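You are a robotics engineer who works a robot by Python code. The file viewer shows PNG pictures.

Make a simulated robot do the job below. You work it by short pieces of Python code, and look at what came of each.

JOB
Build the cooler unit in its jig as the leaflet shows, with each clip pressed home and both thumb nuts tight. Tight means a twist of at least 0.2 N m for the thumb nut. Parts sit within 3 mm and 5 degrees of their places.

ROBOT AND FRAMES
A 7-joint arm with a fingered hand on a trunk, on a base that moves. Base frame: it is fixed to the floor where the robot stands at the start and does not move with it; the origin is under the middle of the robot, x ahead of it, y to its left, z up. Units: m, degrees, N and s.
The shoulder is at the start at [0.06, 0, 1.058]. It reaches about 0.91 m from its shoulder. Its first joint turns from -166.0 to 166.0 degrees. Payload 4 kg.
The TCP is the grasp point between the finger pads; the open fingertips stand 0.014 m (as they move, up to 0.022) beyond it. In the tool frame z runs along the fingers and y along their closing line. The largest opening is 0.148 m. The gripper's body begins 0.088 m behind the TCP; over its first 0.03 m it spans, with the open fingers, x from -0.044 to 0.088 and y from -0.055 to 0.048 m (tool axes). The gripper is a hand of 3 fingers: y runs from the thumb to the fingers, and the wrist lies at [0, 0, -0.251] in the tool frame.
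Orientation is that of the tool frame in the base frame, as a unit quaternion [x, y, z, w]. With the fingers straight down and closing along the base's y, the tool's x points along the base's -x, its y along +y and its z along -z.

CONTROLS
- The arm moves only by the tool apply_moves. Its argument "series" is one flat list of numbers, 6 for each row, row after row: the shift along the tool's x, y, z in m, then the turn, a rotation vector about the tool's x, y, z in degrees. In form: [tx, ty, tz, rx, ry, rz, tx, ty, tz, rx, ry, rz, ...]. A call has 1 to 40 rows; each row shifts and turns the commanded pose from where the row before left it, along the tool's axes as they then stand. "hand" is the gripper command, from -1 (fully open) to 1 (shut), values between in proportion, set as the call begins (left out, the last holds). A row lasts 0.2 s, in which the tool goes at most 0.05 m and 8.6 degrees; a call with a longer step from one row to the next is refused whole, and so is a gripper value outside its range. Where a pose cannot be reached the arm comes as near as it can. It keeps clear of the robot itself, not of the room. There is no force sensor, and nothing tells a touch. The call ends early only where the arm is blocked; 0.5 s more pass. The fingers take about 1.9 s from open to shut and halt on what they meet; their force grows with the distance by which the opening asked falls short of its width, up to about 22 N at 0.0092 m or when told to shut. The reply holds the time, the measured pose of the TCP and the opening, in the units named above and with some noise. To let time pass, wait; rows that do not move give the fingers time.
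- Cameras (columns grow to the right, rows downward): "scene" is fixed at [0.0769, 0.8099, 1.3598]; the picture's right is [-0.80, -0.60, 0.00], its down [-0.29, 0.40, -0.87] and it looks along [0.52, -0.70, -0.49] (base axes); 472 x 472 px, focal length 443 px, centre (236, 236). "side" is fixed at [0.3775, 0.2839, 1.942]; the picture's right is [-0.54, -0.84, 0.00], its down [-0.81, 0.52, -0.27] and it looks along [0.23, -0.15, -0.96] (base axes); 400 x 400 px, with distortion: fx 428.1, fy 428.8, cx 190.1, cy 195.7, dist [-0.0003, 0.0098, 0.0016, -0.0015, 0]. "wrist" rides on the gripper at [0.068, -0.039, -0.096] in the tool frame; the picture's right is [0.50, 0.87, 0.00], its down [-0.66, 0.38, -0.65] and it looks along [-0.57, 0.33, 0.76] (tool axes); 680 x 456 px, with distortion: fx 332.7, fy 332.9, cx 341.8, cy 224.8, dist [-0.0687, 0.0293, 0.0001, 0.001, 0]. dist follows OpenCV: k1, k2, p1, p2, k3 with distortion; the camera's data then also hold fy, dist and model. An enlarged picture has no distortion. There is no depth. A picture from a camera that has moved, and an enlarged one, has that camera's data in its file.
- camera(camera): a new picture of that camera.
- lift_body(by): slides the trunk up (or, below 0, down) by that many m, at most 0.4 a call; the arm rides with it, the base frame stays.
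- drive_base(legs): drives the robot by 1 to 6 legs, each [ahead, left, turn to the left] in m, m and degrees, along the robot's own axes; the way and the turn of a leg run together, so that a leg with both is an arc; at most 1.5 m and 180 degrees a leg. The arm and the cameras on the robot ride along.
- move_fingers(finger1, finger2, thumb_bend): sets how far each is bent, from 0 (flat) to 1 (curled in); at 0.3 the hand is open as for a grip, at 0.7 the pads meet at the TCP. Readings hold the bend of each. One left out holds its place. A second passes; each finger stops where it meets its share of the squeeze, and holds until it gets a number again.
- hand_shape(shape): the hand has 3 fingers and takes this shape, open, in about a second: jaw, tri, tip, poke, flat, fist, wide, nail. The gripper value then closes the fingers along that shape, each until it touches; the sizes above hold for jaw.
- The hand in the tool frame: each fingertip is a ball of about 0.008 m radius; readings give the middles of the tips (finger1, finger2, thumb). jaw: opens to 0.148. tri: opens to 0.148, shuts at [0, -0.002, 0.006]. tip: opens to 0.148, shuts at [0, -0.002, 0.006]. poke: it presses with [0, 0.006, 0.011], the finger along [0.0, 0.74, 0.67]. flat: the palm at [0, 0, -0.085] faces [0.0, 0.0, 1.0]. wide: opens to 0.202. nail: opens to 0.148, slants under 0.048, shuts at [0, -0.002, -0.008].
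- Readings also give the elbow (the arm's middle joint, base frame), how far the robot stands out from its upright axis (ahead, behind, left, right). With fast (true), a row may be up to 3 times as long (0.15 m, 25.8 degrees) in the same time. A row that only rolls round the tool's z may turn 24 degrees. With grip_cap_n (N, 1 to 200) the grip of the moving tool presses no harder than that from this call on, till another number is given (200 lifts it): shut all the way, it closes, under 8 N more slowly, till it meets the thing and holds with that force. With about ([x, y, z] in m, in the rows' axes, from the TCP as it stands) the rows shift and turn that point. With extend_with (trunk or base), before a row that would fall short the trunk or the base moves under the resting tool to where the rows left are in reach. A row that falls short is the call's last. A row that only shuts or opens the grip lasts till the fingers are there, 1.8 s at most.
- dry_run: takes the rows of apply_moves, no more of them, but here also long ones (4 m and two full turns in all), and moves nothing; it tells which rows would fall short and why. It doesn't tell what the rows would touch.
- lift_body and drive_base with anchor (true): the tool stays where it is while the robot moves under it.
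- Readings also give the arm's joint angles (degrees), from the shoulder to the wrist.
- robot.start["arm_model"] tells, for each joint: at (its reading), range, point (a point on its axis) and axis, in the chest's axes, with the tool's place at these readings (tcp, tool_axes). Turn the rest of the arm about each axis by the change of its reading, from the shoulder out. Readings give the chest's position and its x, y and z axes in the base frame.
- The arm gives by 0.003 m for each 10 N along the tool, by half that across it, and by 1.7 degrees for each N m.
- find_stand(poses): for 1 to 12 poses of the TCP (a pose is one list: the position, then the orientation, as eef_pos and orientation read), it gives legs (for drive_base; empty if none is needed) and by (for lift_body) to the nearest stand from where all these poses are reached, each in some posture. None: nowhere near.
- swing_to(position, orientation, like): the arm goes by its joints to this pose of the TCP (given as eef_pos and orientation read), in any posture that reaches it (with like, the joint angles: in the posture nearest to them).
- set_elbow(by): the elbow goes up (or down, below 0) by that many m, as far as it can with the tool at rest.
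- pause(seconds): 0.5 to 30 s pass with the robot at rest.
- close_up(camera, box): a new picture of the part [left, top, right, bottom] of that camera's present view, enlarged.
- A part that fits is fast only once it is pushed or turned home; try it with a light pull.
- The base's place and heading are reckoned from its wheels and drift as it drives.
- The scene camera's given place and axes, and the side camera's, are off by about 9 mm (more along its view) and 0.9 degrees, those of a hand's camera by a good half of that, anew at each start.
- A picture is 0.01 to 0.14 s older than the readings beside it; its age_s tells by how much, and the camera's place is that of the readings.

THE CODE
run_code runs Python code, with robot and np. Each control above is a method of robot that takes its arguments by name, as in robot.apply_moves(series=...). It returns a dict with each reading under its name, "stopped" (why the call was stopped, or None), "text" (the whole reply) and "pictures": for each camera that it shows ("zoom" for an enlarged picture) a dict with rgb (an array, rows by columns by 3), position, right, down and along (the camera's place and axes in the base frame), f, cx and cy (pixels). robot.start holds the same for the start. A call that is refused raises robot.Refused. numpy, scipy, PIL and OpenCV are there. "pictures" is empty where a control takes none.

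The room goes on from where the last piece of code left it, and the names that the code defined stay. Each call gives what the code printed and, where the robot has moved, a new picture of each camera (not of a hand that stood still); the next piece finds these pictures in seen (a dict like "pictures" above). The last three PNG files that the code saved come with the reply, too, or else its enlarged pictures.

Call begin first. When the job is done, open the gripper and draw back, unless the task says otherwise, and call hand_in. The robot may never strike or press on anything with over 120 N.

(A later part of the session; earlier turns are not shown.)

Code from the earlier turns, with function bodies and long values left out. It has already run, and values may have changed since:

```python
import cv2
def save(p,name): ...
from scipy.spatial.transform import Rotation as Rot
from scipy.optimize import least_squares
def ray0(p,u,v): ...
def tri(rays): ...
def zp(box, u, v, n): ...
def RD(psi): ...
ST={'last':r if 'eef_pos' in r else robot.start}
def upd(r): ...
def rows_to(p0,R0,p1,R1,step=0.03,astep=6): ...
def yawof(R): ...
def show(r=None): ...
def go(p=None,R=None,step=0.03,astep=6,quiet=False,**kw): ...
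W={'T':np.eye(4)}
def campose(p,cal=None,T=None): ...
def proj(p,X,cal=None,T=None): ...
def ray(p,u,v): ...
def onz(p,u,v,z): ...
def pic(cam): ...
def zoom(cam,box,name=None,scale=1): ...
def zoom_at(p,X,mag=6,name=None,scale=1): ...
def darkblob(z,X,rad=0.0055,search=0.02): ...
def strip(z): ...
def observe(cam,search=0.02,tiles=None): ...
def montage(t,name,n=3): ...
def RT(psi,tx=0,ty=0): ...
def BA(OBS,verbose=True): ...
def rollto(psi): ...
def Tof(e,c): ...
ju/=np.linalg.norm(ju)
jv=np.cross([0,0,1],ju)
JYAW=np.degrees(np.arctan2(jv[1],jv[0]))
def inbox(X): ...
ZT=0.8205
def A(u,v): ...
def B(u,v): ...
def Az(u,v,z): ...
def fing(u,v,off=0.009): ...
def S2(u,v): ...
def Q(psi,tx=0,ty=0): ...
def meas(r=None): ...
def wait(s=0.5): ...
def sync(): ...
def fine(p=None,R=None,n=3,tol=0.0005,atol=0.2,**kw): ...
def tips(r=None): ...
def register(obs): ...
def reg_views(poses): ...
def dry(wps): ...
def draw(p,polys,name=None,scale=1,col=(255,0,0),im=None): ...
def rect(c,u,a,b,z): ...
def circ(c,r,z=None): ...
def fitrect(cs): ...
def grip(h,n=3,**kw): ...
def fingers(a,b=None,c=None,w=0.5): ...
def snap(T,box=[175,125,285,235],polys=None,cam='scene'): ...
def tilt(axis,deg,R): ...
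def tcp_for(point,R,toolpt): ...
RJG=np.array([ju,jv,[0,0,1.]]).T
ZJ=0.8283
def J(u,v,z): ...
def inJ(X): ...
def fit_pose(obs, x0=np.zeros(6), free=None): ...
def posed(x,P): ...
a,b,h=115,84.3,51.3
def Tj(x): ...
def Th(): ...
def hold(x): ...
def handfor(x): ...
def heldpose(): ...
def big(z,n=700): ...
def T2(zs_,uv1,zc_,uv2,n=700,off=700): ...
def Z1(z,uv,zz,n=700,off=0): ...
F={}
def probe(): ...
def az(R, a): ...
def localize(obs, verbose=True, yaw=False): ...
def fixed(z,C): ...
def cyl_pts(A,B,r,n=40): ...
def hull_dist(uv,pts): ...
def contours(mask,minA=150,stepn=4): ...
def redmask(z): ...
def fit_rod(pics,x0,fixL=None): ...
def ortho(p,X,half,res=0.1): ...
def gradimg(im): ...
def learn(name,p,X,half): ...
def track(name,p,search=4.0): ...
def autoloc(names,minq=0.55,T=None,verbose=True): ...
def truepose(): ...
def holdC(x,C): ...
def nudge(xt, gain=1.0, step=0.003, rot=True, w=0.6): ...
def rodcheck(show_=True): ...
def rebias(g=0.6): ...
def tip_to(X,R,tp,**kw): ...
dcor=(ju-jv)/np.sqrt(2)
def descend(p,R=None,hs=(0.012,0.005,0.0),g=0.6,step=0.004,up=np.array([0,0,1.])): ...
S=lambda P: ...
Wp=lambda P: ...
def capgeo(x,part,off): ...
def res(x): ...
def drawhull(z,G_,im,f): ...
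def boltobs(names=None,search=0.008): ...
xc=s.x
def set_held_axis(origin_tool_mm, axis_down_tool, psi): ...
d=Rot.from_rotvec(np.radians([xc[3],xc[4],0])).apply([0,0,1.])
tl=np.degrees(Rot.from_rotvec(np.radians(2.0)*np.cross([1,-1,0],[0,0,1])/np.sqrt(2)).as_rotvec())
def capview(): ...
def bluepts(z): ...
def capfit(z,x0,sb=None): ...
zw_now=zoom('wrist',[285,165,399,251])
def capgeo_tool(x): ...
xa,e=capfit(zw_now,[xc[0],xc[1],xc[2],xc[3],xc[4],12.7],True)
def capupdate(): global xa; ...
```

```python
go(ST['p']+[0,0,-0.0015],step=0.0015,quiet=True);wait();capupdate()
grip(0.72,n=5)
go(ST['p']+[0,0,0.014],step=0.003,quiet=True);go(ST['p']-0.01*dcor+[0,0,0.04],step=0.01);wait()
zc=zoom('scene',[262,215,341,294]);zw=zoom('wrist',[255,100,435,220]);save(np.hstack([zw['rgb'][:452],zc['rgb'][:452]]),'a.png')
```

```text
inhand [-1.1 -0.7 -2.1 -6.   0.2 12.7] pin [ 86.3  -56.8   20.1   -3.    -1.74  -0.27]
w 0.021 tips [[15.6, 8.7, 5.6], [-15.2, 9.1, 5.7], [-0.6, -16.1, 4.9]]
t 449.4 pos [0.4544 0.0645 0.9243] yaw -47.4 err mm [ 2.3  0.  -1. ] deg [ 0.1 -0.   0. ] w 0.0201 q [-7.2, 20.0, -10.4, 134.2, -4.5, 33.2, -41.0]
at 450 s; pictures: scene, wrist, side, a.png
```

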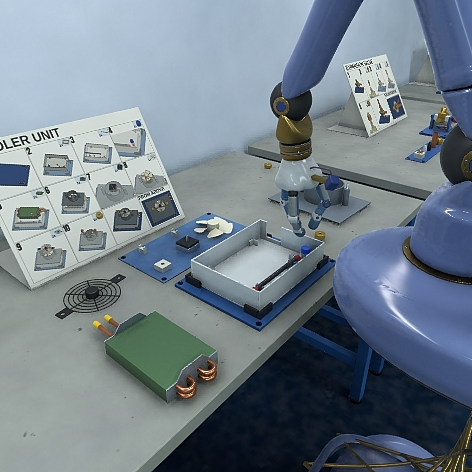

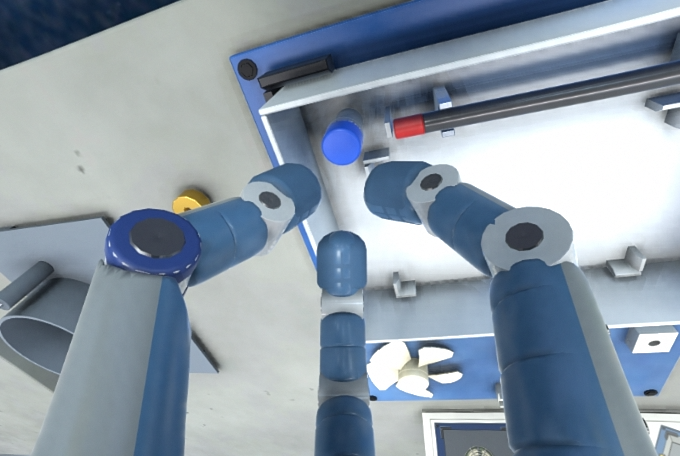

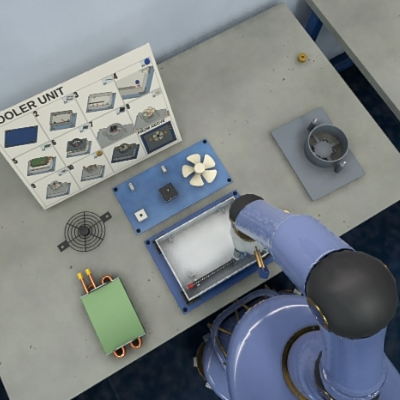

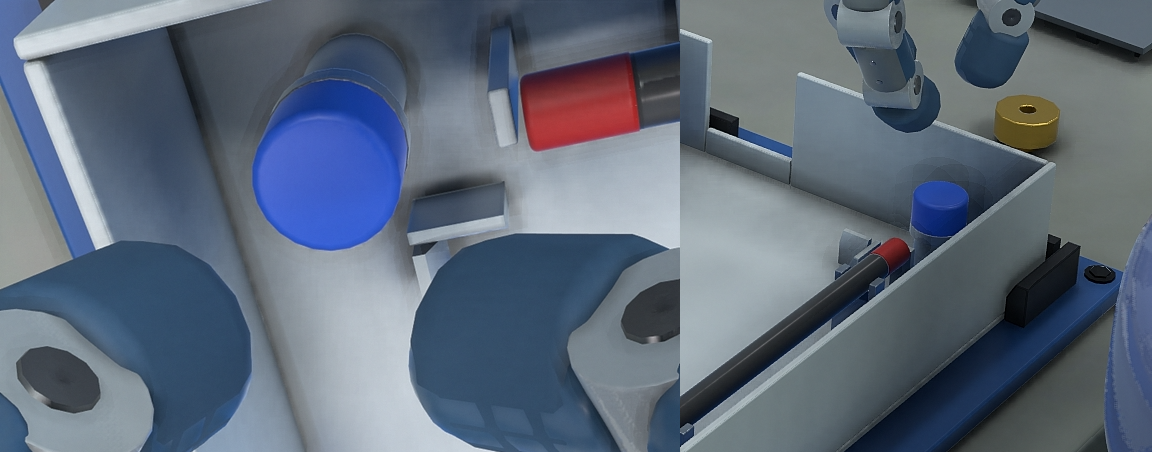

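```python
def captop(z):
    im=cv2.GaussianBlur(z['rgb'].astype(np.float32),(0,0),0.7);m=(im[...,2]>1.9*im[...,1])&(im[...,2]>50)
    c=proj(z,J(85.9,-57,36));P=min(contours(m,400,2),key=lambda P:np.linalg.norm(P.mean(0)-c))
    def res(x):
        G_=np.vstack([cyl_pts(J(x[0],x[1],x[2]-1.2),J(x[0],x[1],x[2]-12.7),0.00968),cyl_pts(J(*x),J(x[0],x[1],x[2]-5),0.00868)])
        return np.r_[hull_dist(proj(z,G_),P),(x[:2]-[85.9,-57])*6]
    return least_squares(res,[85.9,-57,43.],loss='soft_l1').x.round(2)
print('before',captop(zc))
rebias();upd(robot.hand_shape(shape='poke'));wait(1);tp=np.array(ST['last']['fingertips'][2]);print(tp)
RK=RD(JYAW-45)
tip_to(J(85.9,-57,75),RK,tp,quiet=True);wait();rebias();tip_to(J(85.9,-57,60),RK,tp,step=0.004,quiet=True);wait();rebias();print(inJ(tips()[2]))
T=[]
for zz in (52,48,44,41.5):
    tip_to(J(85.9,-57,zz),RK,tp,step=0.002,quiet=True);wait();print(zz,'tip',inJ(tips()[2]),'tool',ST['last']['fingertips'][2],'err',((meas()[0]-ST['p'])*1000).round(1))
snap(T,[262,215,341,294])
tip_to(J(85.9,-57,60),RK,tp,step=0.004,quiet=True);tip_to(J(70,-30,120),RK,tp,step=0.015);wait()
zc=snap(T,[262,215,341,294]);print('after',captop(zc));montage(T,'a.png',2)
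```

```text
before [ 85.9  -56.87  41.78]
[-0.0001 -0.0007  0.0063]
[ 87.8 -57.5  59.7]
52 tip [ 86.2 -58.   52.1] tool [-0.0001, -0.0007, 0.0063] err [-1.  -0.2  0.1]
48 tip [ 86.3 -57.8  50.7] tool [0.0, 0.0009, 0.0047] err [-1.9 -1.5  1.1]
44 tip [ 86.5 -57.3  50.5] tool [-0.0005, 0.0011, 0.0047] err [-1.9 -1.5  4.9]
41.5 tip [ 85.3 -56.5  50.1] tool [-0.0001, 0.0027, 0.005] err [-2.  -1.7  7.3]
t 464.1 pos [0.4736 0.0703 0.9561] yaw -47.3 err mm [-0.4 -2.3  1.5] deg [ 0.  0. -0.] w 0.0 q [1.0, 13.2, -4.9, 135.2, 2.2, 31.7, -49.9]
after [ 85.9  -56.85  42.03]
at 465 s; pictures: scene, wrist, side, a.png
```

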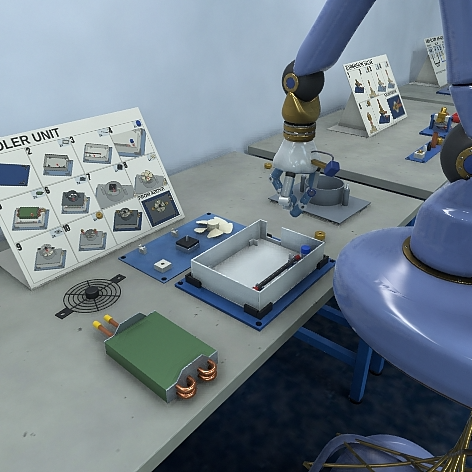

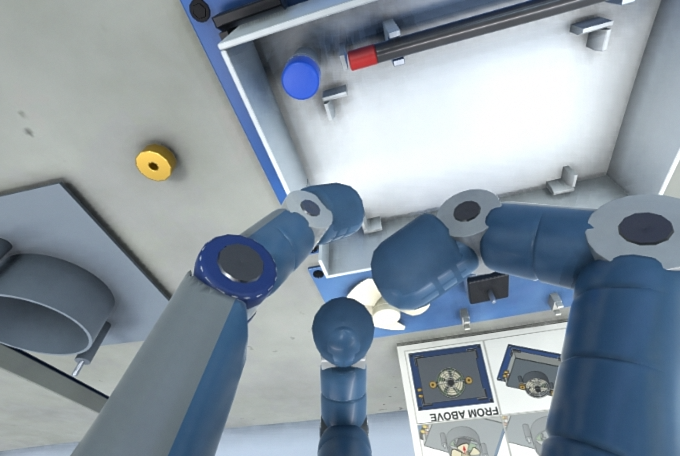

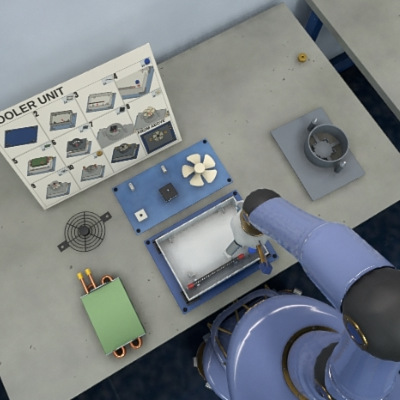

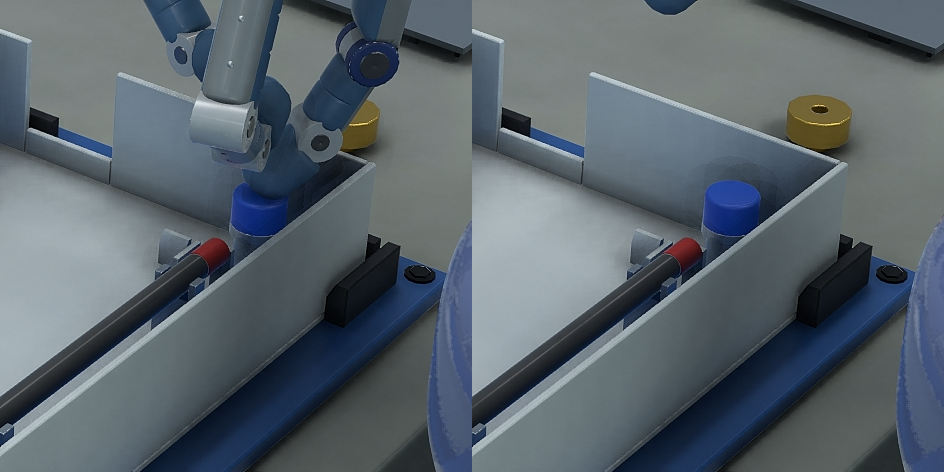

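```python
FR=np.array([8,27.5,46,63.3,82.6,93.2,103.8,113])
FD=np.array([[40.7,-39.4,24.8,-9.4,6],[54.1,-41.9,42.8,-10.1,6],[63.6,-46,58.5,-12.6,6],[68.1,-49.4,70.6,-15.7,6],[69.2,-50.9,78.2,-17,6],[70.6,-51.3,86.8,-21.8,0],[74.2,-54.7,93.4,-27.3,-6.5],[74.7,-55.2,98,-30.8,-14.3]])
def finger_pts(r,a,n=6):
    d=[np.interp(r,FR,FD[:,i]) for i in range(5)];K=np.array([[r,d[4]],[d[2],d[3]],[d[0],d[1]],[37.2,-88.9]])
    P=np.vstack([np.linspace(K[i],K[i+1],n) for i in range(3)]);return np.c_[P[:,0]*np.cos(np.radians(a)),P[:,0]*np.sin(np.radians(a)),P[:,1]]
def boxd(P,lo,hi): return np.linalg.norm(np.maximum(np.maximum(np.array(lo)-P,P-np.array(hi)),0),axis=1)
OBST=[((-115,-85.6,0),(115,-83.5,51.6)),((113.2,-85.6,0),(115.2,15,51.6)),((-100,-61.5,26),(60,-52.5,35.5)),((61.3,-61,0),(63.9,-53,31))]
best=[]
for psi in range(-110,11,5):
  for ta in range(0,360,15):
    for tm in (8,11,14,17):
      R=RJG.T@tilt([np.cos(np.radians(ta)),np.sin(np.radians(ta)),0],tm,RD(psi))
      hz=max((R@finger_pts(16,a_)[0]-R@[0,0,6])[2] for a_ in (30,150,270))
      c=np.array([85.9,-57,40-hz])-R@[0,0,6]
      P=np.vstack([finger_pts(18.5,a_) for a_ in (30,150,270)])@R.T+c
      best.append((round(min(boxd(P,*o_).min() for o_ in OBST),1),psi,ta,tm,round(40-hz,1)))
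best.sort(reverse=True);print(best[:8])
```

```text
[(np.float64(7.2), -50, 90, 14, np.float64(37.0)), (np.float64(7.1), -35, 150, 17, np.float64(35.3)), (np.float64(7.0), -35, 165, 17, np.float64(35.6)), (np.float64(6.9), -35, 180, 17, np.float64(36.2)), (np.float64(6.9), -50, 90, 17, np.float64(36.4)), (np.float64(6.9), -50, 90, 11, np.float64(37.7)), (np.float64(6.9), -55, 75, 17, np.float64(37.0)), (np.float64(6.7), -35, 135, 17, np.float64(35.4))]
at 465 s; pictures: none, as the robot has not moved
```

```python
rebias()
ST['psi']=JYAW-45
go(tcp_for(J(40,-10,120),RK,tp),quiet=True);rollto(JYAW-225);RK=RD(JYAW-225)
def Jd(s,z): return J(85.9-s/2**.5,-57+s/2**.5,z)
tip_to(Jd(25,70),RK,tp,quiet=True);wait();rebias();tip_to(Jd(25,39),RK,tp,step=0.005,quiet=True);wait();rebias()
T=[]
def rimcorner(z): return draw(z,[J(115.2,-85.6,51.6),circ(J(85.9,-57,41),0.0097)])
for s_ in (22,17,14.5,12.5,22):
    tip_to(Jd(s_,39),RK,tp,step=0.0015,quiet=True);wait();z=zoom('scene',[272,215,351,294]);print(s_,inJ(tips()[2]),((meas()[0]-ST['p'])*1000).round(1),captop(z));T.append(cv2.resize(rimcorner(z)[130:330,110:330],None,fx=2,fy=2))
montage(T,'a.png',3)
tip_to(Jd(25,120),RK,tp,step=0.012)
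```

```text
22 [ 69.2 -42.5  36.6] [-0.   1.7 -2.7] [ 85.88 -56.76  42.17]
17 [ 73.4 -44.6  38.5] [ 0.2  0.5 -0.9] [ 85.9  -56.89  42.07]
14.5 [ 73.8 -45.   38.2] [ 1.6  1.8 -1.2] [ 85.96 -57.    42.01]
12.5 [ 77.  -48.1  38.5] [-0.1  0.1 -0.5] [ 86.17 -62.66  45.48]
22 [ 70.7 -41.3  38.1] [-0.  -0.4 -0.9] [ 86.2  -57.59  42.6 ]
t 482.9 pos [0.4644 0.0746 0.9528] yaw 132.6 err mm [ 0.6  1.  -1.8] deg [ 0.   0.  -0.2] w 0.0 q [-37.5, 17.3, -46.6, 137.2, 23.4, 32.9, 110.1]
at 483 s; pictures: scene, wrist, side, a.png
```

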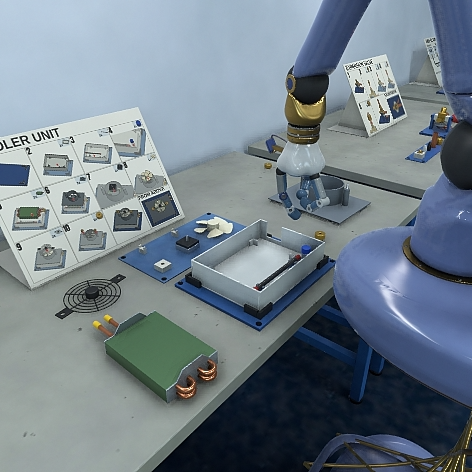

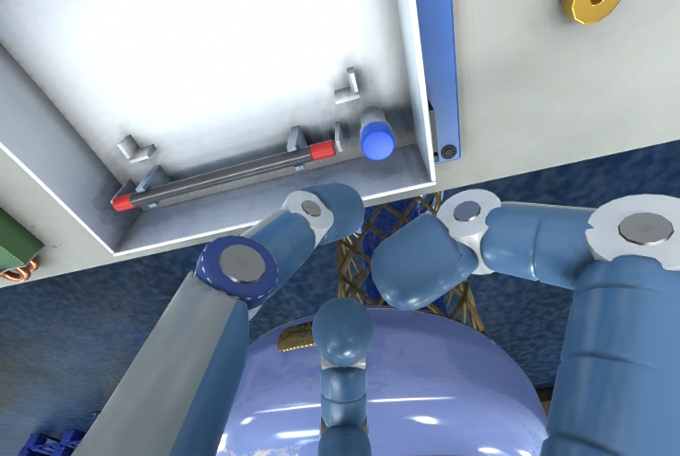

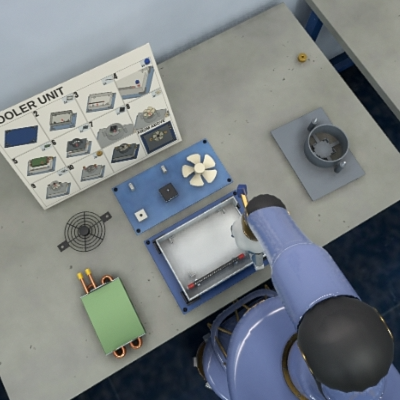

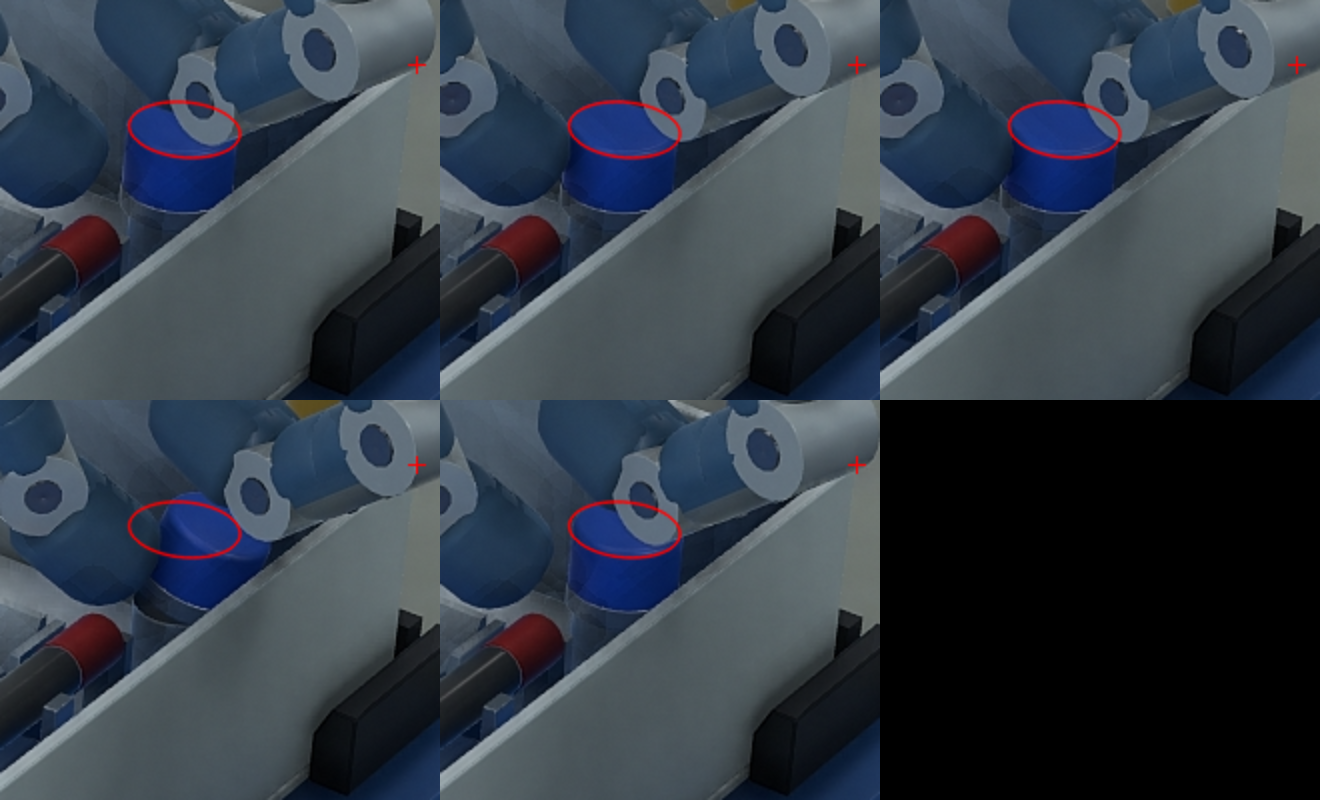

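```python
ST['psi']=JYAW-225;rollto(JYAW-45);RK=RD(JYAW-45);wait();rebias()
z=zoom('scene',[272,215,351,294]);print('now',captop(z));T=[cv2.resize(rimcorner(z)[130:330,110:330],None,fx=2,fy=2)]
tip_to(J(85.9,-57,75),RK,tp,quiet=True);wait();rebias();tip_to(J(85.9,-57,60),RK,tp,step=0.004,quiet=True);wait();rebias();print(inJ(tips()[2]))
for zz in (52,47,42,38):
    tip_to(J(86.5,-57.6,zz),RK,tp,step=0.002,quiet=True);wait();print(zz,'tip',inJ(tips()[2]),'tool',ST['last']['fingertips'][2],'err',((meas()[0]-ST['p'])*1000).round(1))
wait(1);z=zoom('scene',[272,215,351,294]);T.append(cv2.resize(rimcorner(z)[130:330,110:330],None,fx=2,fy=2))
tip_to(J(85.9,-57,60),RK,tp,step=0.004,quiet=True);tip_to(J(80,-45,100),RK,tp,step=0.015);wait()
z=zoom('scene',[272,215,351,294]);print('after',captop(z));T.append(cv2.resize(rimcorner(z)[130:330,110:330],None,fx=2,fy=2));montage(T,'a.png',3)
```

```text
now [ 86.23 -57.67  42.42]
[ 85.7 -56.5  60. ]
52 tip [ 86.2 -58.   53.5] tool [0.0, -0.0008, 0.0063] err [-0.3  0.3  1.5]
47 tip [ 85.6 -57.3  50.3] tool [0.0, 0.0011, 0.0046] err [-1.  -0.4  1.6]
42 tip [ 86.5 -56.2  49.4] tool [0.0, 0.0024, 0.0057] err [-0.9 -2.3  6.8]
38 tip [ 86.2 -57.6  50.7] tool [0.0003, 0.0022, 0.0046] err [-1.9 -2.  11. ]
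t 499.7 pos [0.4588 0.0625 0.9347] yaw -47.0 err mm [ 0.2 -0.7  0.1] deg [-0.2 -0.1  0.2] w 0.0 q [-2.5, 15.0, -10.5, 138.8, 5.6, 26.5, -55.3]
after [ 86.15 -57.27  42.55]
at 500 s; pictures: scene, wrist, side, a.png
```

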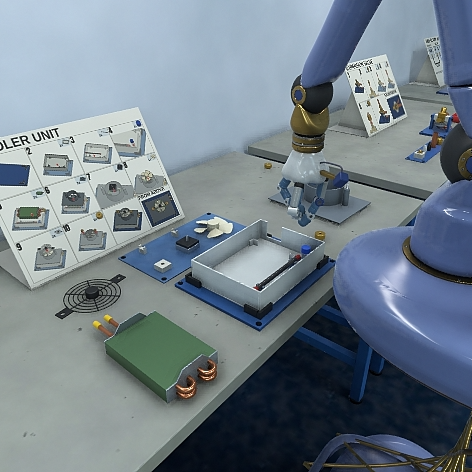

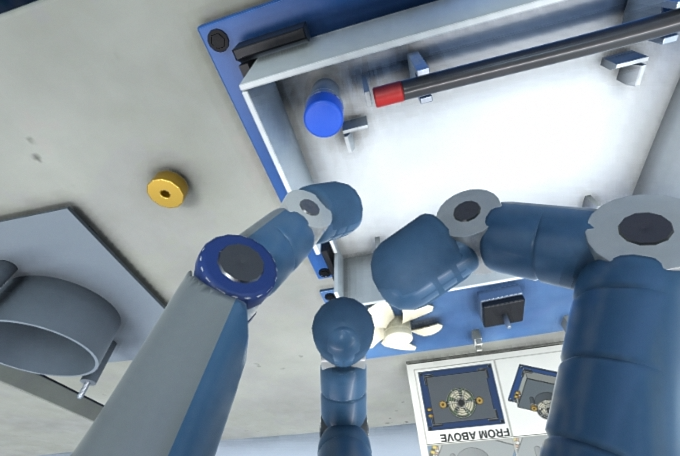

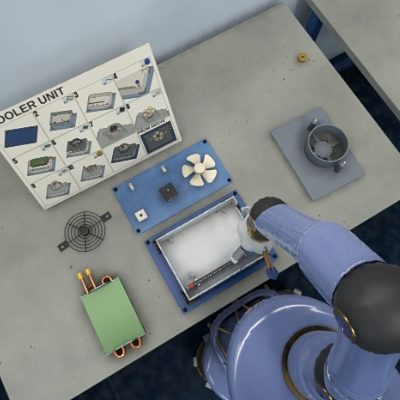

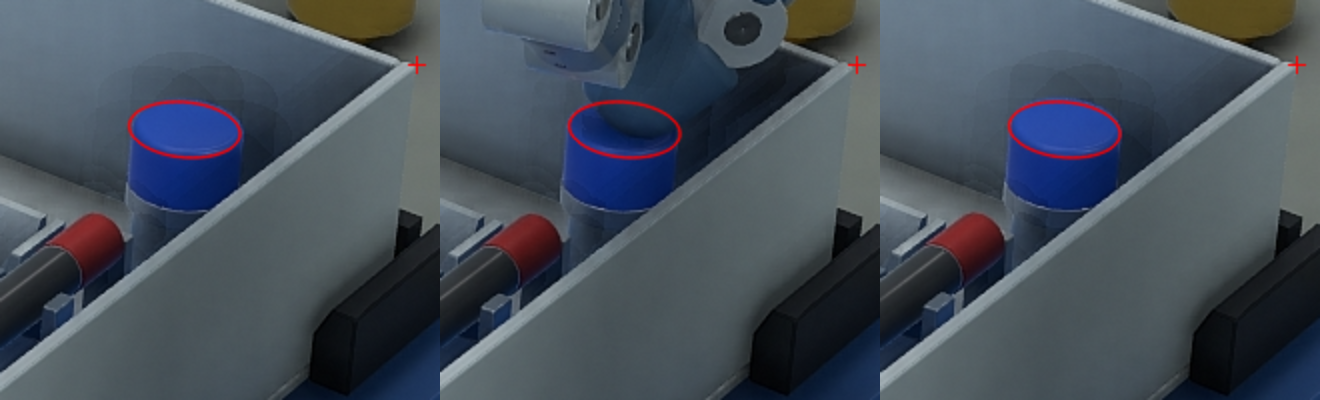

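```python
upd(robot.hand_shape(shape='jaw'));grip(0.68,n=8)
RQ=tilt([0,1,0],14,RD(-50));Xc=J(86.5,-57,37.5)
go(tcp_for(Xc+[0,0,0.035],RQ,[0,0,0.006]),RQ,quiet=True);wait()
descend(tcp_for(Xc,RQ,[0,0,0.006]),RQ,hs=(0.022,0.014),g=0.7)
zw=zoom('wrist',[255,140,435,260]);zc=zoom('scene',[262,205,341,284]);save(np.hstack([draw(zw,[circ(J(86.5,-57,41),0.0097)])[:452],zc['rgb'][:452]]),'a.png');print([inJ(t) for t in tips()])
```

```text
w 0.023 tips [[17.3, 10.4, 6.3], [-17.1, 10.2, 5.9], [0.2, -20.3, 5.5]]
t 510.6 pos [0.4485 0.0561 0.8848] yaw -49.1 err mm [ 1.1 -0.5 -0.8] deg [-0.1 -0.1  0.1] w 0.0231 q [-1.7, 30.0, -10.4, 129.2, 5.7, 35.0, -52.6]
[array([ 67.2, -59.8,  51.1]), array([ 92.8, -37.3,  46.3]), array([100.4, -70.4,  55. ])]
at 511 s; pictures: scene, wrist, side, a.png
```

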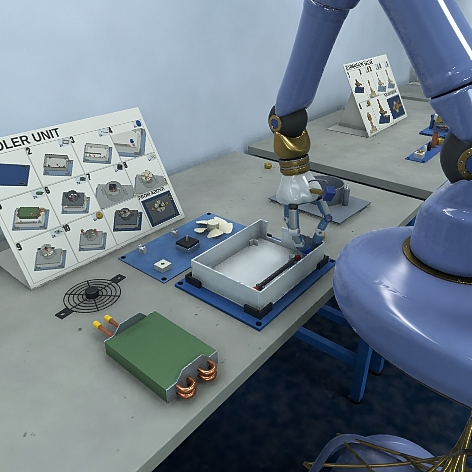

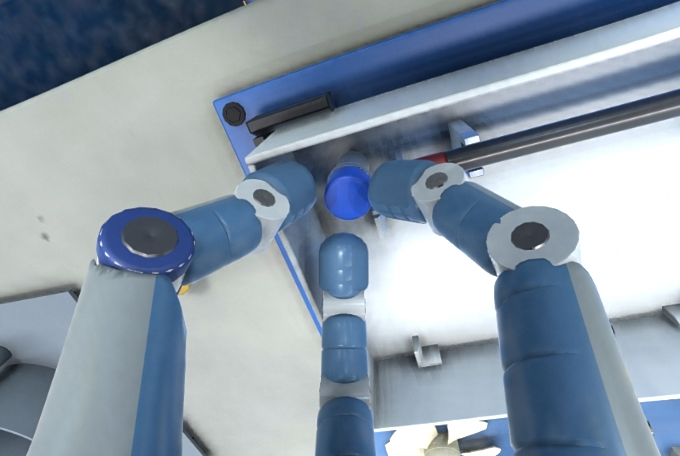

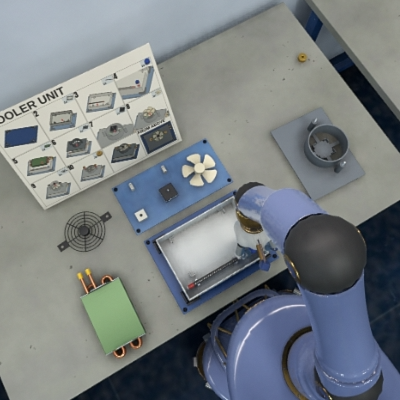

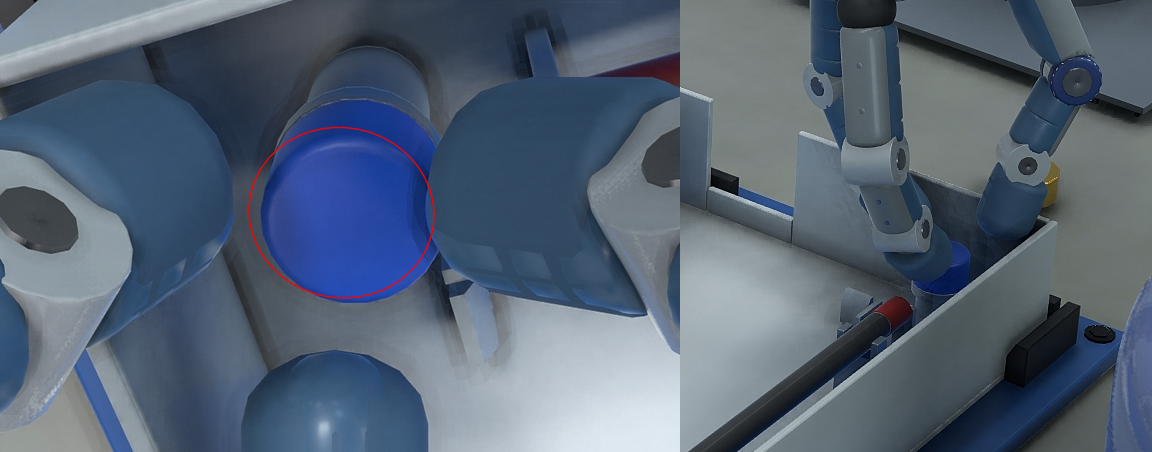

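```python
T=[]
def cornerview(): 
    z=zoom('scene',[272,215,351,294]);T.append(cv2.resize(rimcorner(z)[110:330,110:330],None,fx=2,fy=2))
go(ST['p']-0.0018*ju+[0,0,-0.0125],step=0.002,quiet=True);wait();print([inJ(t) for t in tips()]);cornerview()
grip(1,grip_cap_n=7);cornerview();p_in=ST['p'].copy()
go(p_in+[0,0,0.004],step=0.001);wait();cornerview();print([inJ(t) for t in tips()])
montage(T,'a.png',3)
```

```text
[array([ 65. , -59.4,  39.3]), array([ 90.6, -37. ,  34.5]), array([ 98.3, -70.1,  43.2])]
w 0.0157 tips [[13.1, 7.3, 6.2], [-12.3, 7.8, 4.6], [-0.4, -16.4, 5.5]]
t 516.1 pos [0.4484 0.0583 0.8771] yaw -49.2 err mm [ 1.  -0.1  0. ] deg [-0.1 -0.3 -0. ] w 0.0159 q [-1.6, 31.4, -9.9, 129.2, 6.0, 33.7, -52.5]
[array([ 70.1, -59.3,  43.4]), array([ 88.6, -41.9,  41. ]), array([ 95.6, -66.9,  46.2])]
at 517 s; pictures: scene, wrist, side, a.png
```

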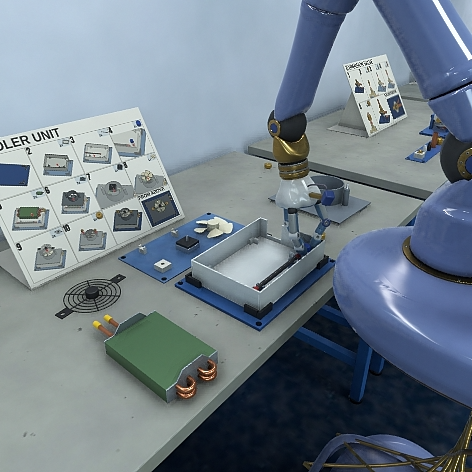

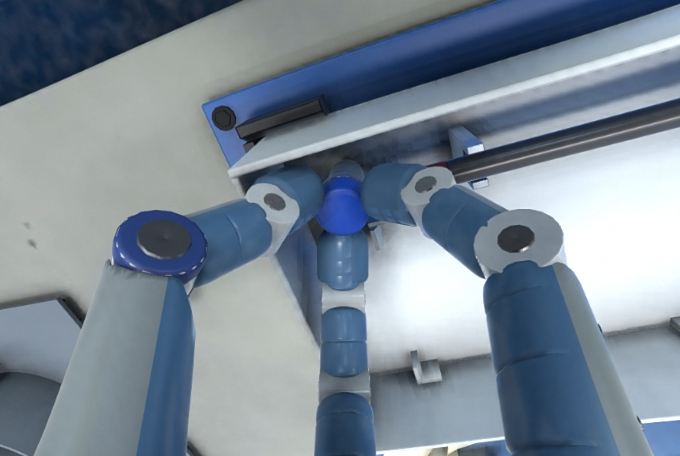

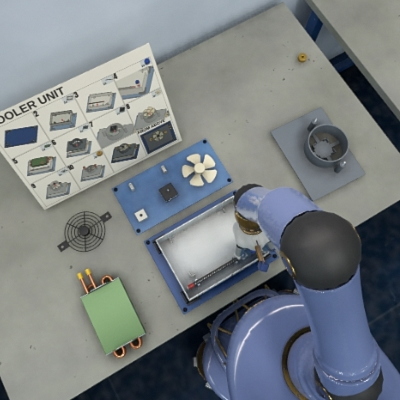

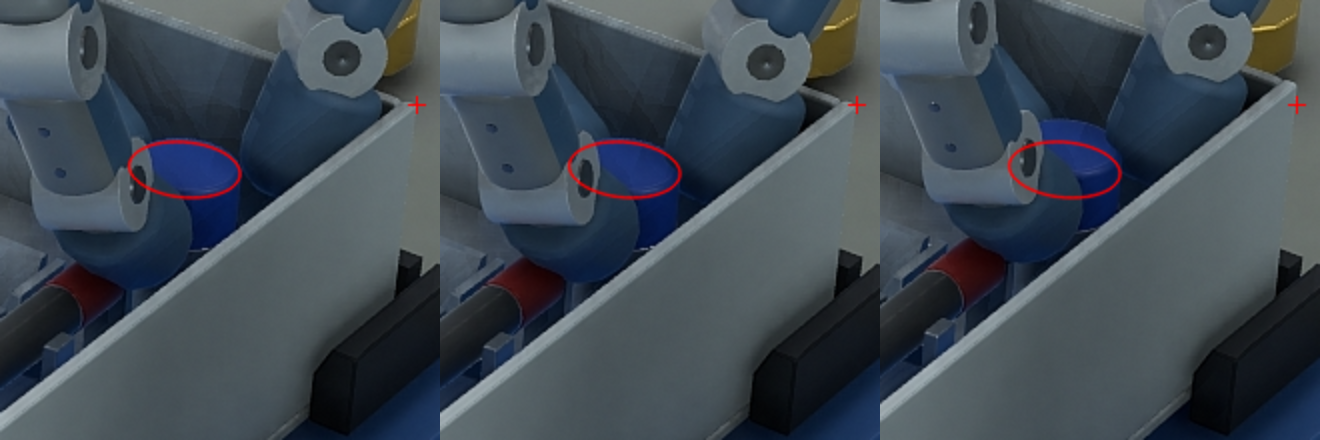

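```python
go(p_in+[0,0,-0.0005],step=0.001,quiet=True);wait();grip(0.68,n=6)
go(ST['p']+[0,0,0.014],step=0.003,quiet=True);go(ST['p']-0.01*dcor+[0,0,0.06],step=0.012,quiet=True)
go([0.52,-0.15,1.03],-60,hand=-1,grip_cap_n=200);wait()
zA=zoom('side',[65,255,165,365]);zB=zoom('scene',[88,295,223,410]);montage([big(zA),big(zB)],'a.png',2)
zC=zoom('side',[140,180,280,320]);zD=zoom('scene',[185,195,335,345]);montage([big(zC),big(zD)],'b.png',2)
```

```text
w 0.0222 tips [[16.8, 9.3, 6.1], [-14.7, 7.7, 5.0], [-0.2, -20.2, 5.9]]
t 526.5 pos [ 0.5215 -0.1515  1.0306] yaw -60.1 err mm [ 1.5 -1.5  0.6] deg [ 0.2  0.  -0.1] w 0.1474 q [18.9, 22.4, -20.5, 105.1, 9.6, 54.3, -72.9]
at 527 s; pictures: scene, wrist, side, a.png, b.png
```

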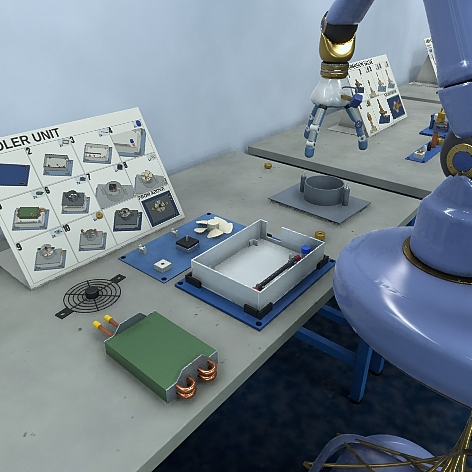

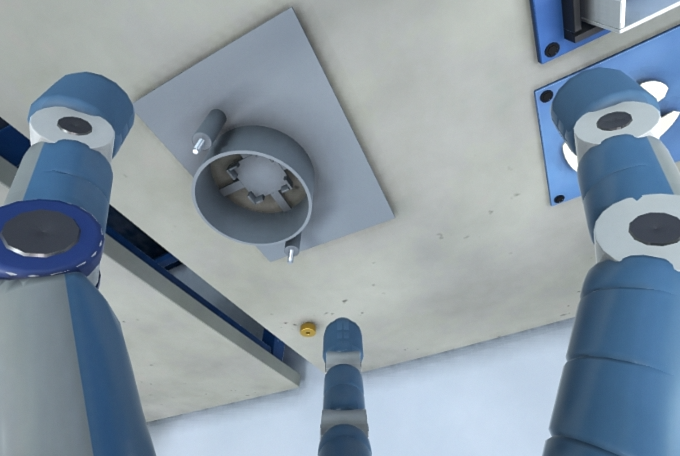

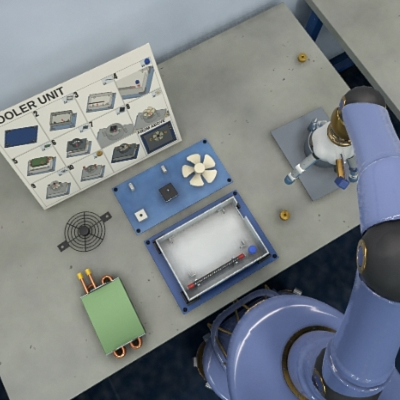

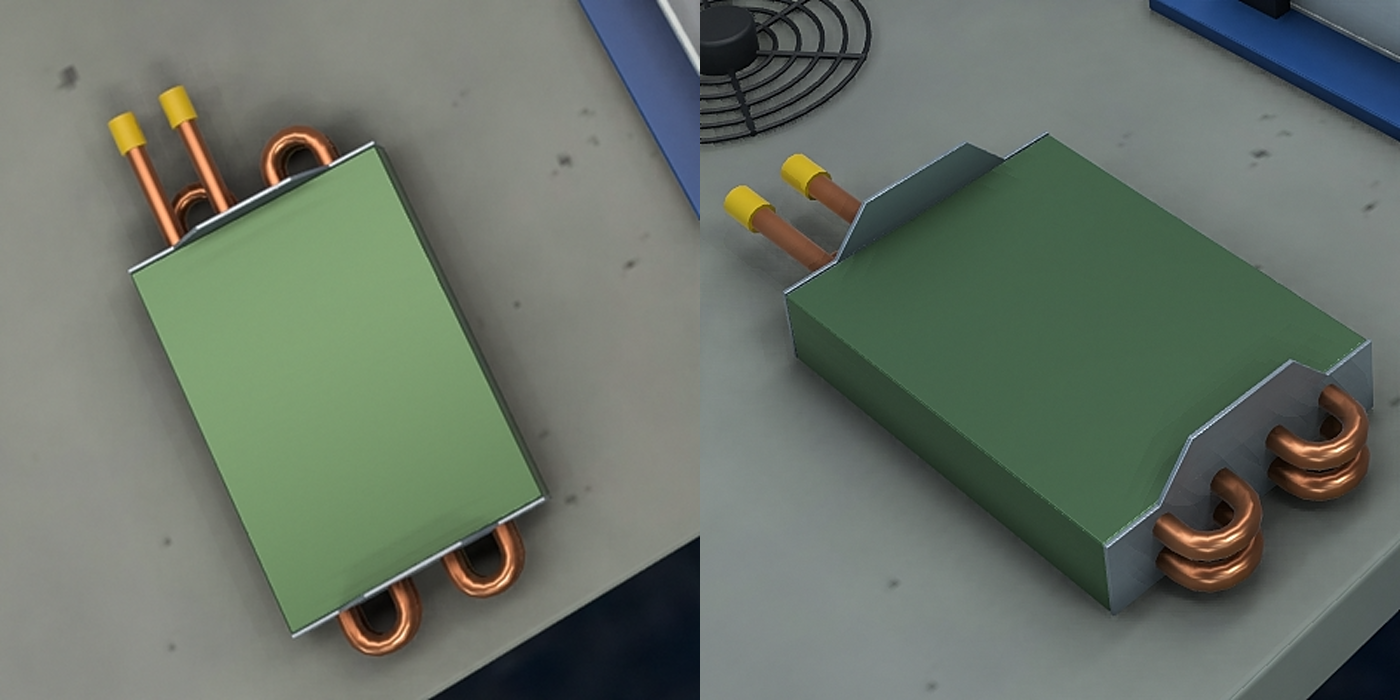

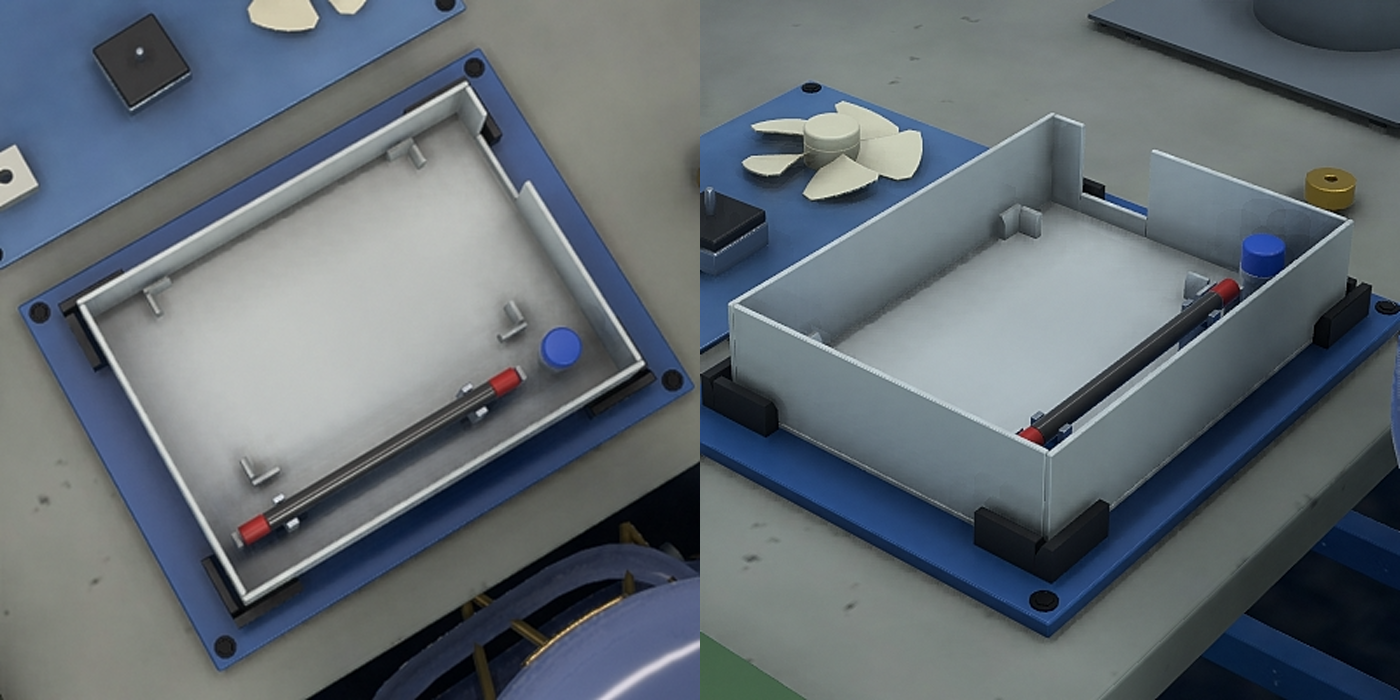

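```python
K={}
for k,u1,u2 in [('FL',(129,271),(784,292)),('FR',(374,142),(1047,133)),('NL',(292,636),(1105,544)),('NR',(545,498),(1370,340)),('tFl',(196,228),(863,203)),('tFr',(291,178),(967,143)),('tNl',(362,597),(1190,437)),('tNr',(461,543),(1291,361)),('p1',(126,133),(748,208)),('p2',(177,106),(805,176))]:
    X,e=T2(zA,u1,zB,u2);K[k]=X;print(k,X,e)
# coil frame: cu toward the pipes (becomes +u), cv = its left
CC,cu,cv_,_=fitrect([K['NR'],K['FR'],K['FL'],K['NL']]);CY=np.degrees(np.arctan2(cu[1],cu[0]));print(CC,CY)
def incoil(X): return np.round(np.array([(X-CC)@cu,(X-CC)@cv_,X[2]-ZT])*1000,1)
for k in K: print(k,incoil(K[k]))
print('bottom',incoil(Z1(zB,(1113,613),ZT,off=700)),incoil(Z1(zB,(796,356),ZT,off=700)))
for uv in [(376,656),(482,597),(300,127)]: print('bend',incoil(Z1(zA,uv,0.839)))
xh=fit_pose([(zD,700/472,(-115,84.3,h),(729-700,304)),(zD,700/472,(115,84.3,h),(1054-700,113)),(zD,700/472,(-115,-84.3,h),(1050-700,454)),(zD,700/472,(115,-84.3,h),(1354-700,220)),
 (zC,700/400,(-115,84.3,h),(77,301)),(zC,700/400,(115,84.3,h),(467,82)),(zC,700/400,(115,-84.3,h),(644,364)),(zC,700/400,(-115,-84.3,h),(246,602))],[0,0,0,0,0,0])
for uv in [(1084,125),(1153,151)]: print('notch',inJ(Z1(zD,uv,ZJ+0.0516,off=700)))
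zE=zoom('side',[145,215,212,282]);zF=zoom('side',[205,188,272,255]);montage([big(zE),big(zF)],'a.png',2)
```

```text
FL [0.5766 0.4832 0.8477] [0.11, 0.11]
FR [0.569  0.378  0.8468] [0.17, 0.17]
NL [0.4256 0.4944 0.8482] [0.13, 0.13]
NR [0.4176 0.389  0.8473] [0.27, 0.27]
tFl [0.5745 0.451  0.8626] [0.25, 0.25]
tFr [0.5713 0.4105 0.8623] [0.12, 0.12]
tNl [0.4228 0.4625 0.864 ] [0.12, 0.12]
tNr [0.42   0.4222 0.863 ] [0.23, 0.23]
p1 [0.6257 0.4602 0.8405] [0.05, 0.05]
p2 [0.6243 0.4379 0.8401] [0.03, 0.03]
size 0.15155489485140303 0.10557319575956875
[0.4972 0.4361 0.8475] -4.218635656446824
FL [75.7 52.7 27.2]
FR [ 75.9 -52.7  26.3]
NL [-75.7  52.8  27.7]
NR [-75.9 -52.9  26.8]
tFl [76.  20.5 42.1]
tFr [ 75.8 -20.1  41.8]
tNl [-76.1  20.8  43.5]
tNr [-76.  -19.6  42.5]
p1 [126.4  33.4  20. ]
p2 [126.6  11.2  19.6]
bottom [-75.5  52.6   0. ] [76.2 52.6  0. ]
bend [-96.9  29.5  18.5]
bend [-96.8 -15.1  18.5]
bend [ 96.2 -28.5  18.5]
pose [-0.58 -1.62  0.82 -0.15  0.16 -0.04] res [-0.2 -0.2 -0.3  0.2  0.4  0.2  0.2  0.  -0.2  0.4  0.2 -0.1  0.7 -0.2 -0.8 -0.4]
notch [114.   63.6  51.6]
notch [112.8  22.1  51.6]
at 527 s; pictures: a.png
```

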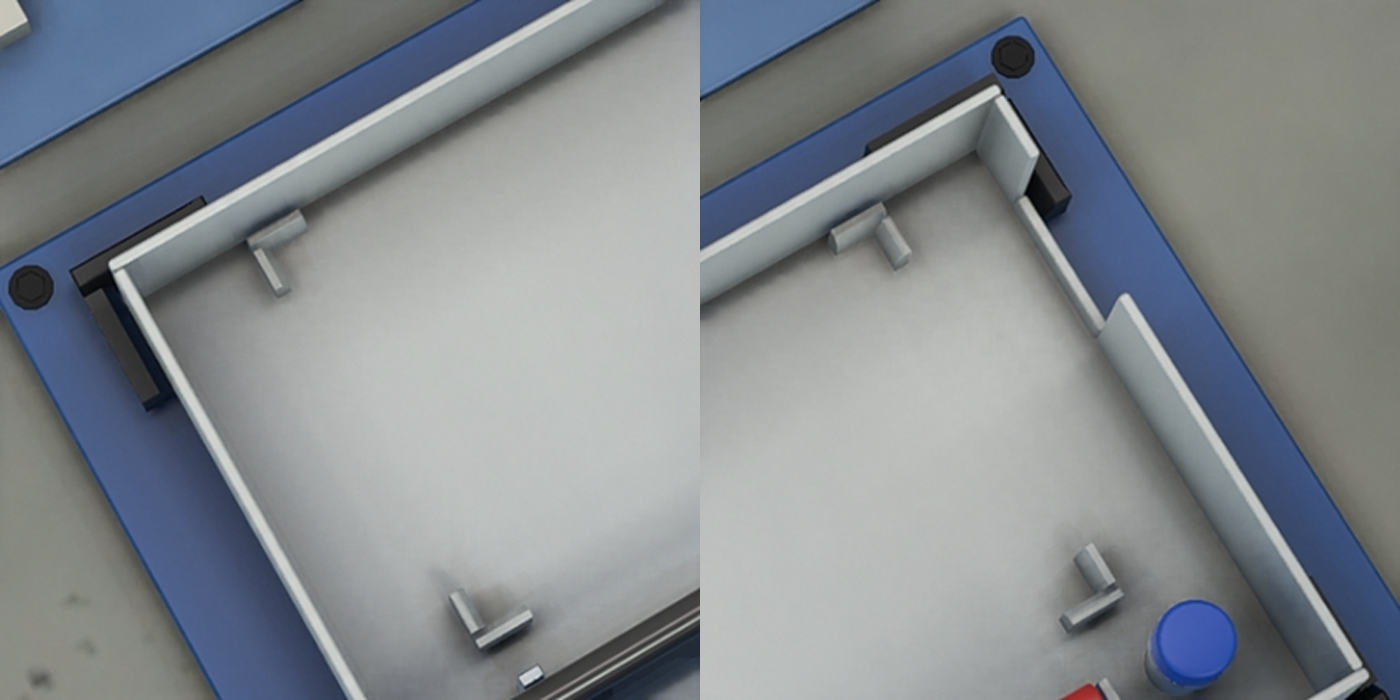

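```python
zb=ZJ+0.0145
B_={k:inJ(Z1(z,uv,zb,off=o_)) for k,z,uv,o_ in [('FLs',zE,(266,271),0),('FLf',zE,(275,225),0),('NLs',zE,(459,611),0),('NLn',zE,(505,629),0),('FRf',zF,(858,220),700),('FRs',zF,(899,239),700),('NRs',zF,(1101,563),700),('NRn',zF,(1094,608),700)]};print(B_)
print('centre u',np.mean([B_[k][0] for k in ('FLs','NLs','FRs','NRs')]),'v',np.mean([B_[k][1] for k in ('FLf','NLn','FRf','NRn')]))
rebias();go([0.52,0.15,1.03],-30,step=0.04,quiet=True);go([0.495,0.385,0.98],CY,step=0.04)
fingers(0.08,0.08,0.6,w=1.5)
for b in (0.7,0.74,0.78,0.82): fingers(np.nan,np.nan,b,w=1.0)
```

```text
{'FLs': array([-81.5,  69.4,  14.5]), 'FLf': array([-73.9,  78.4,  14.5]), 'NLs': array([-81.7, -26.9,  14.5]), 'NLn': array([-74.2, -36.3,  14.5]), 'FRf': array([74.1, 78. , 14.5]), 'FRs': array([80.5, 68.5, 14.5]), 'NRs': array([ 80.8, -27.4,  14.5]), 'NRn': array([ 73.3, -36.1,  14.5])}
centre u -0.47499999999999787 v 21.0
t 530.9 pos [0.494  0.3862 0.9784] yaw -4.5 err mm [-1.   1.2 -1.6] deg [-0.1  0.2 -0.2] w 0.1474 q [-33.4, 26.6, 8.6, 107.8, -5.2, 46.3, -40.5]
f [0.08 0.08 0.6 ] r [106.2 106.2  33.1] tips [[92.1, 52.9, -8.5], [-92.0, 53.1, -8.8], [0.0, -33.1, 8.9]]
f [nan nan 0.7] r [106.2 106.2   5.1] tips [[92.1, 52.9, -8.5], [-92.0, 53.1, -8.8], [0.1, -5.1, 3.5]]
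f [ nan  nan 0.74] r [106.2 106.2   0.5] tips [[92.1, 52.9, -8.5], [-92.0, 53.1, -8.8], [-0.5, 0.2, 0.0]]
f [ nan  nan 0.78] r [106.2 106.2   4.4] tips [[92.1, 52.9, -8.5], [-92.0, 53.1, -8.8], [-0.6, 4.4, -3.4]]
f [ nan  nan 0.82] r [106.2 106.2  11.5] tips [[92.1, 52.9, -8.5], [-92.0, 53.1, -8.8], [-0.4, 11.5, -9.0]]
at 542 s; pictures: scene, wrist, side
```

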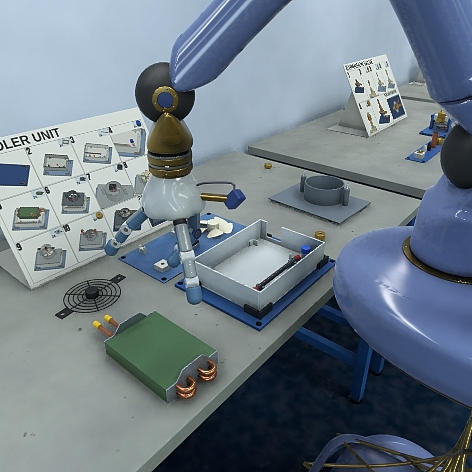

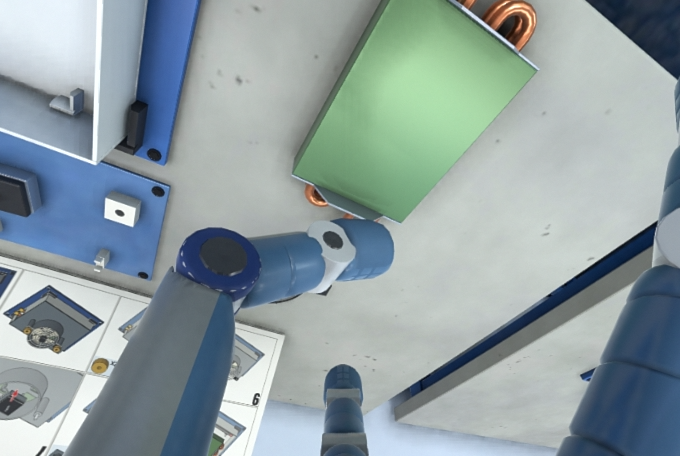

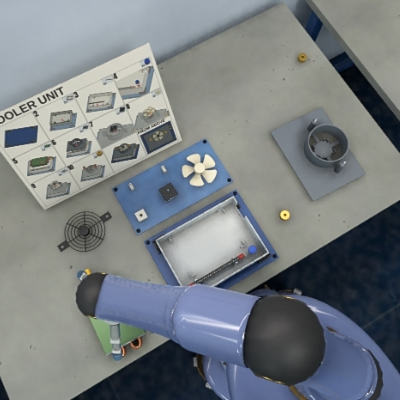

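```python
fingers(0.09,0.09,0.75,w=1.0)
RG=RD(CY);G=CC-(0.048+0.002)*cv_;G[2]=ZT+0.035
go(G+[0,0,0.04],RG,step=0.012,quiet=True);wait()
descend(G,RG,hs=(0.025,0.012,0.0))
print([incoil(t) for t in tips()])
zB=zoom('scene',[85,275,235,425],'a.png',2)
```

```text
f [0.09 0.09 0.75] r [105.6 106.    1.9] tips [[91.0, 53.6, -8.1], [-91.8, 53.0, -8.4], [-0.3, 1.9, 0.2]]
t 551.0 pos [0.4937 0.3849 0.8564] yaw -4.2 err mm [ 0.2 -1.4  0.9] deg [ 0.   0.2 -0. ] w 0.0896 q [-34.8, 41.5, 6.6, 109.7, -8.6, 29.4, -38.0]
[array([-90.7,   2.3,  44.4]), array([91. ,  1.3, 43.9]), array([  0.7, -49.3,  36.8])]
at 551 s; pictures: scene, wrist, side, a.png
```

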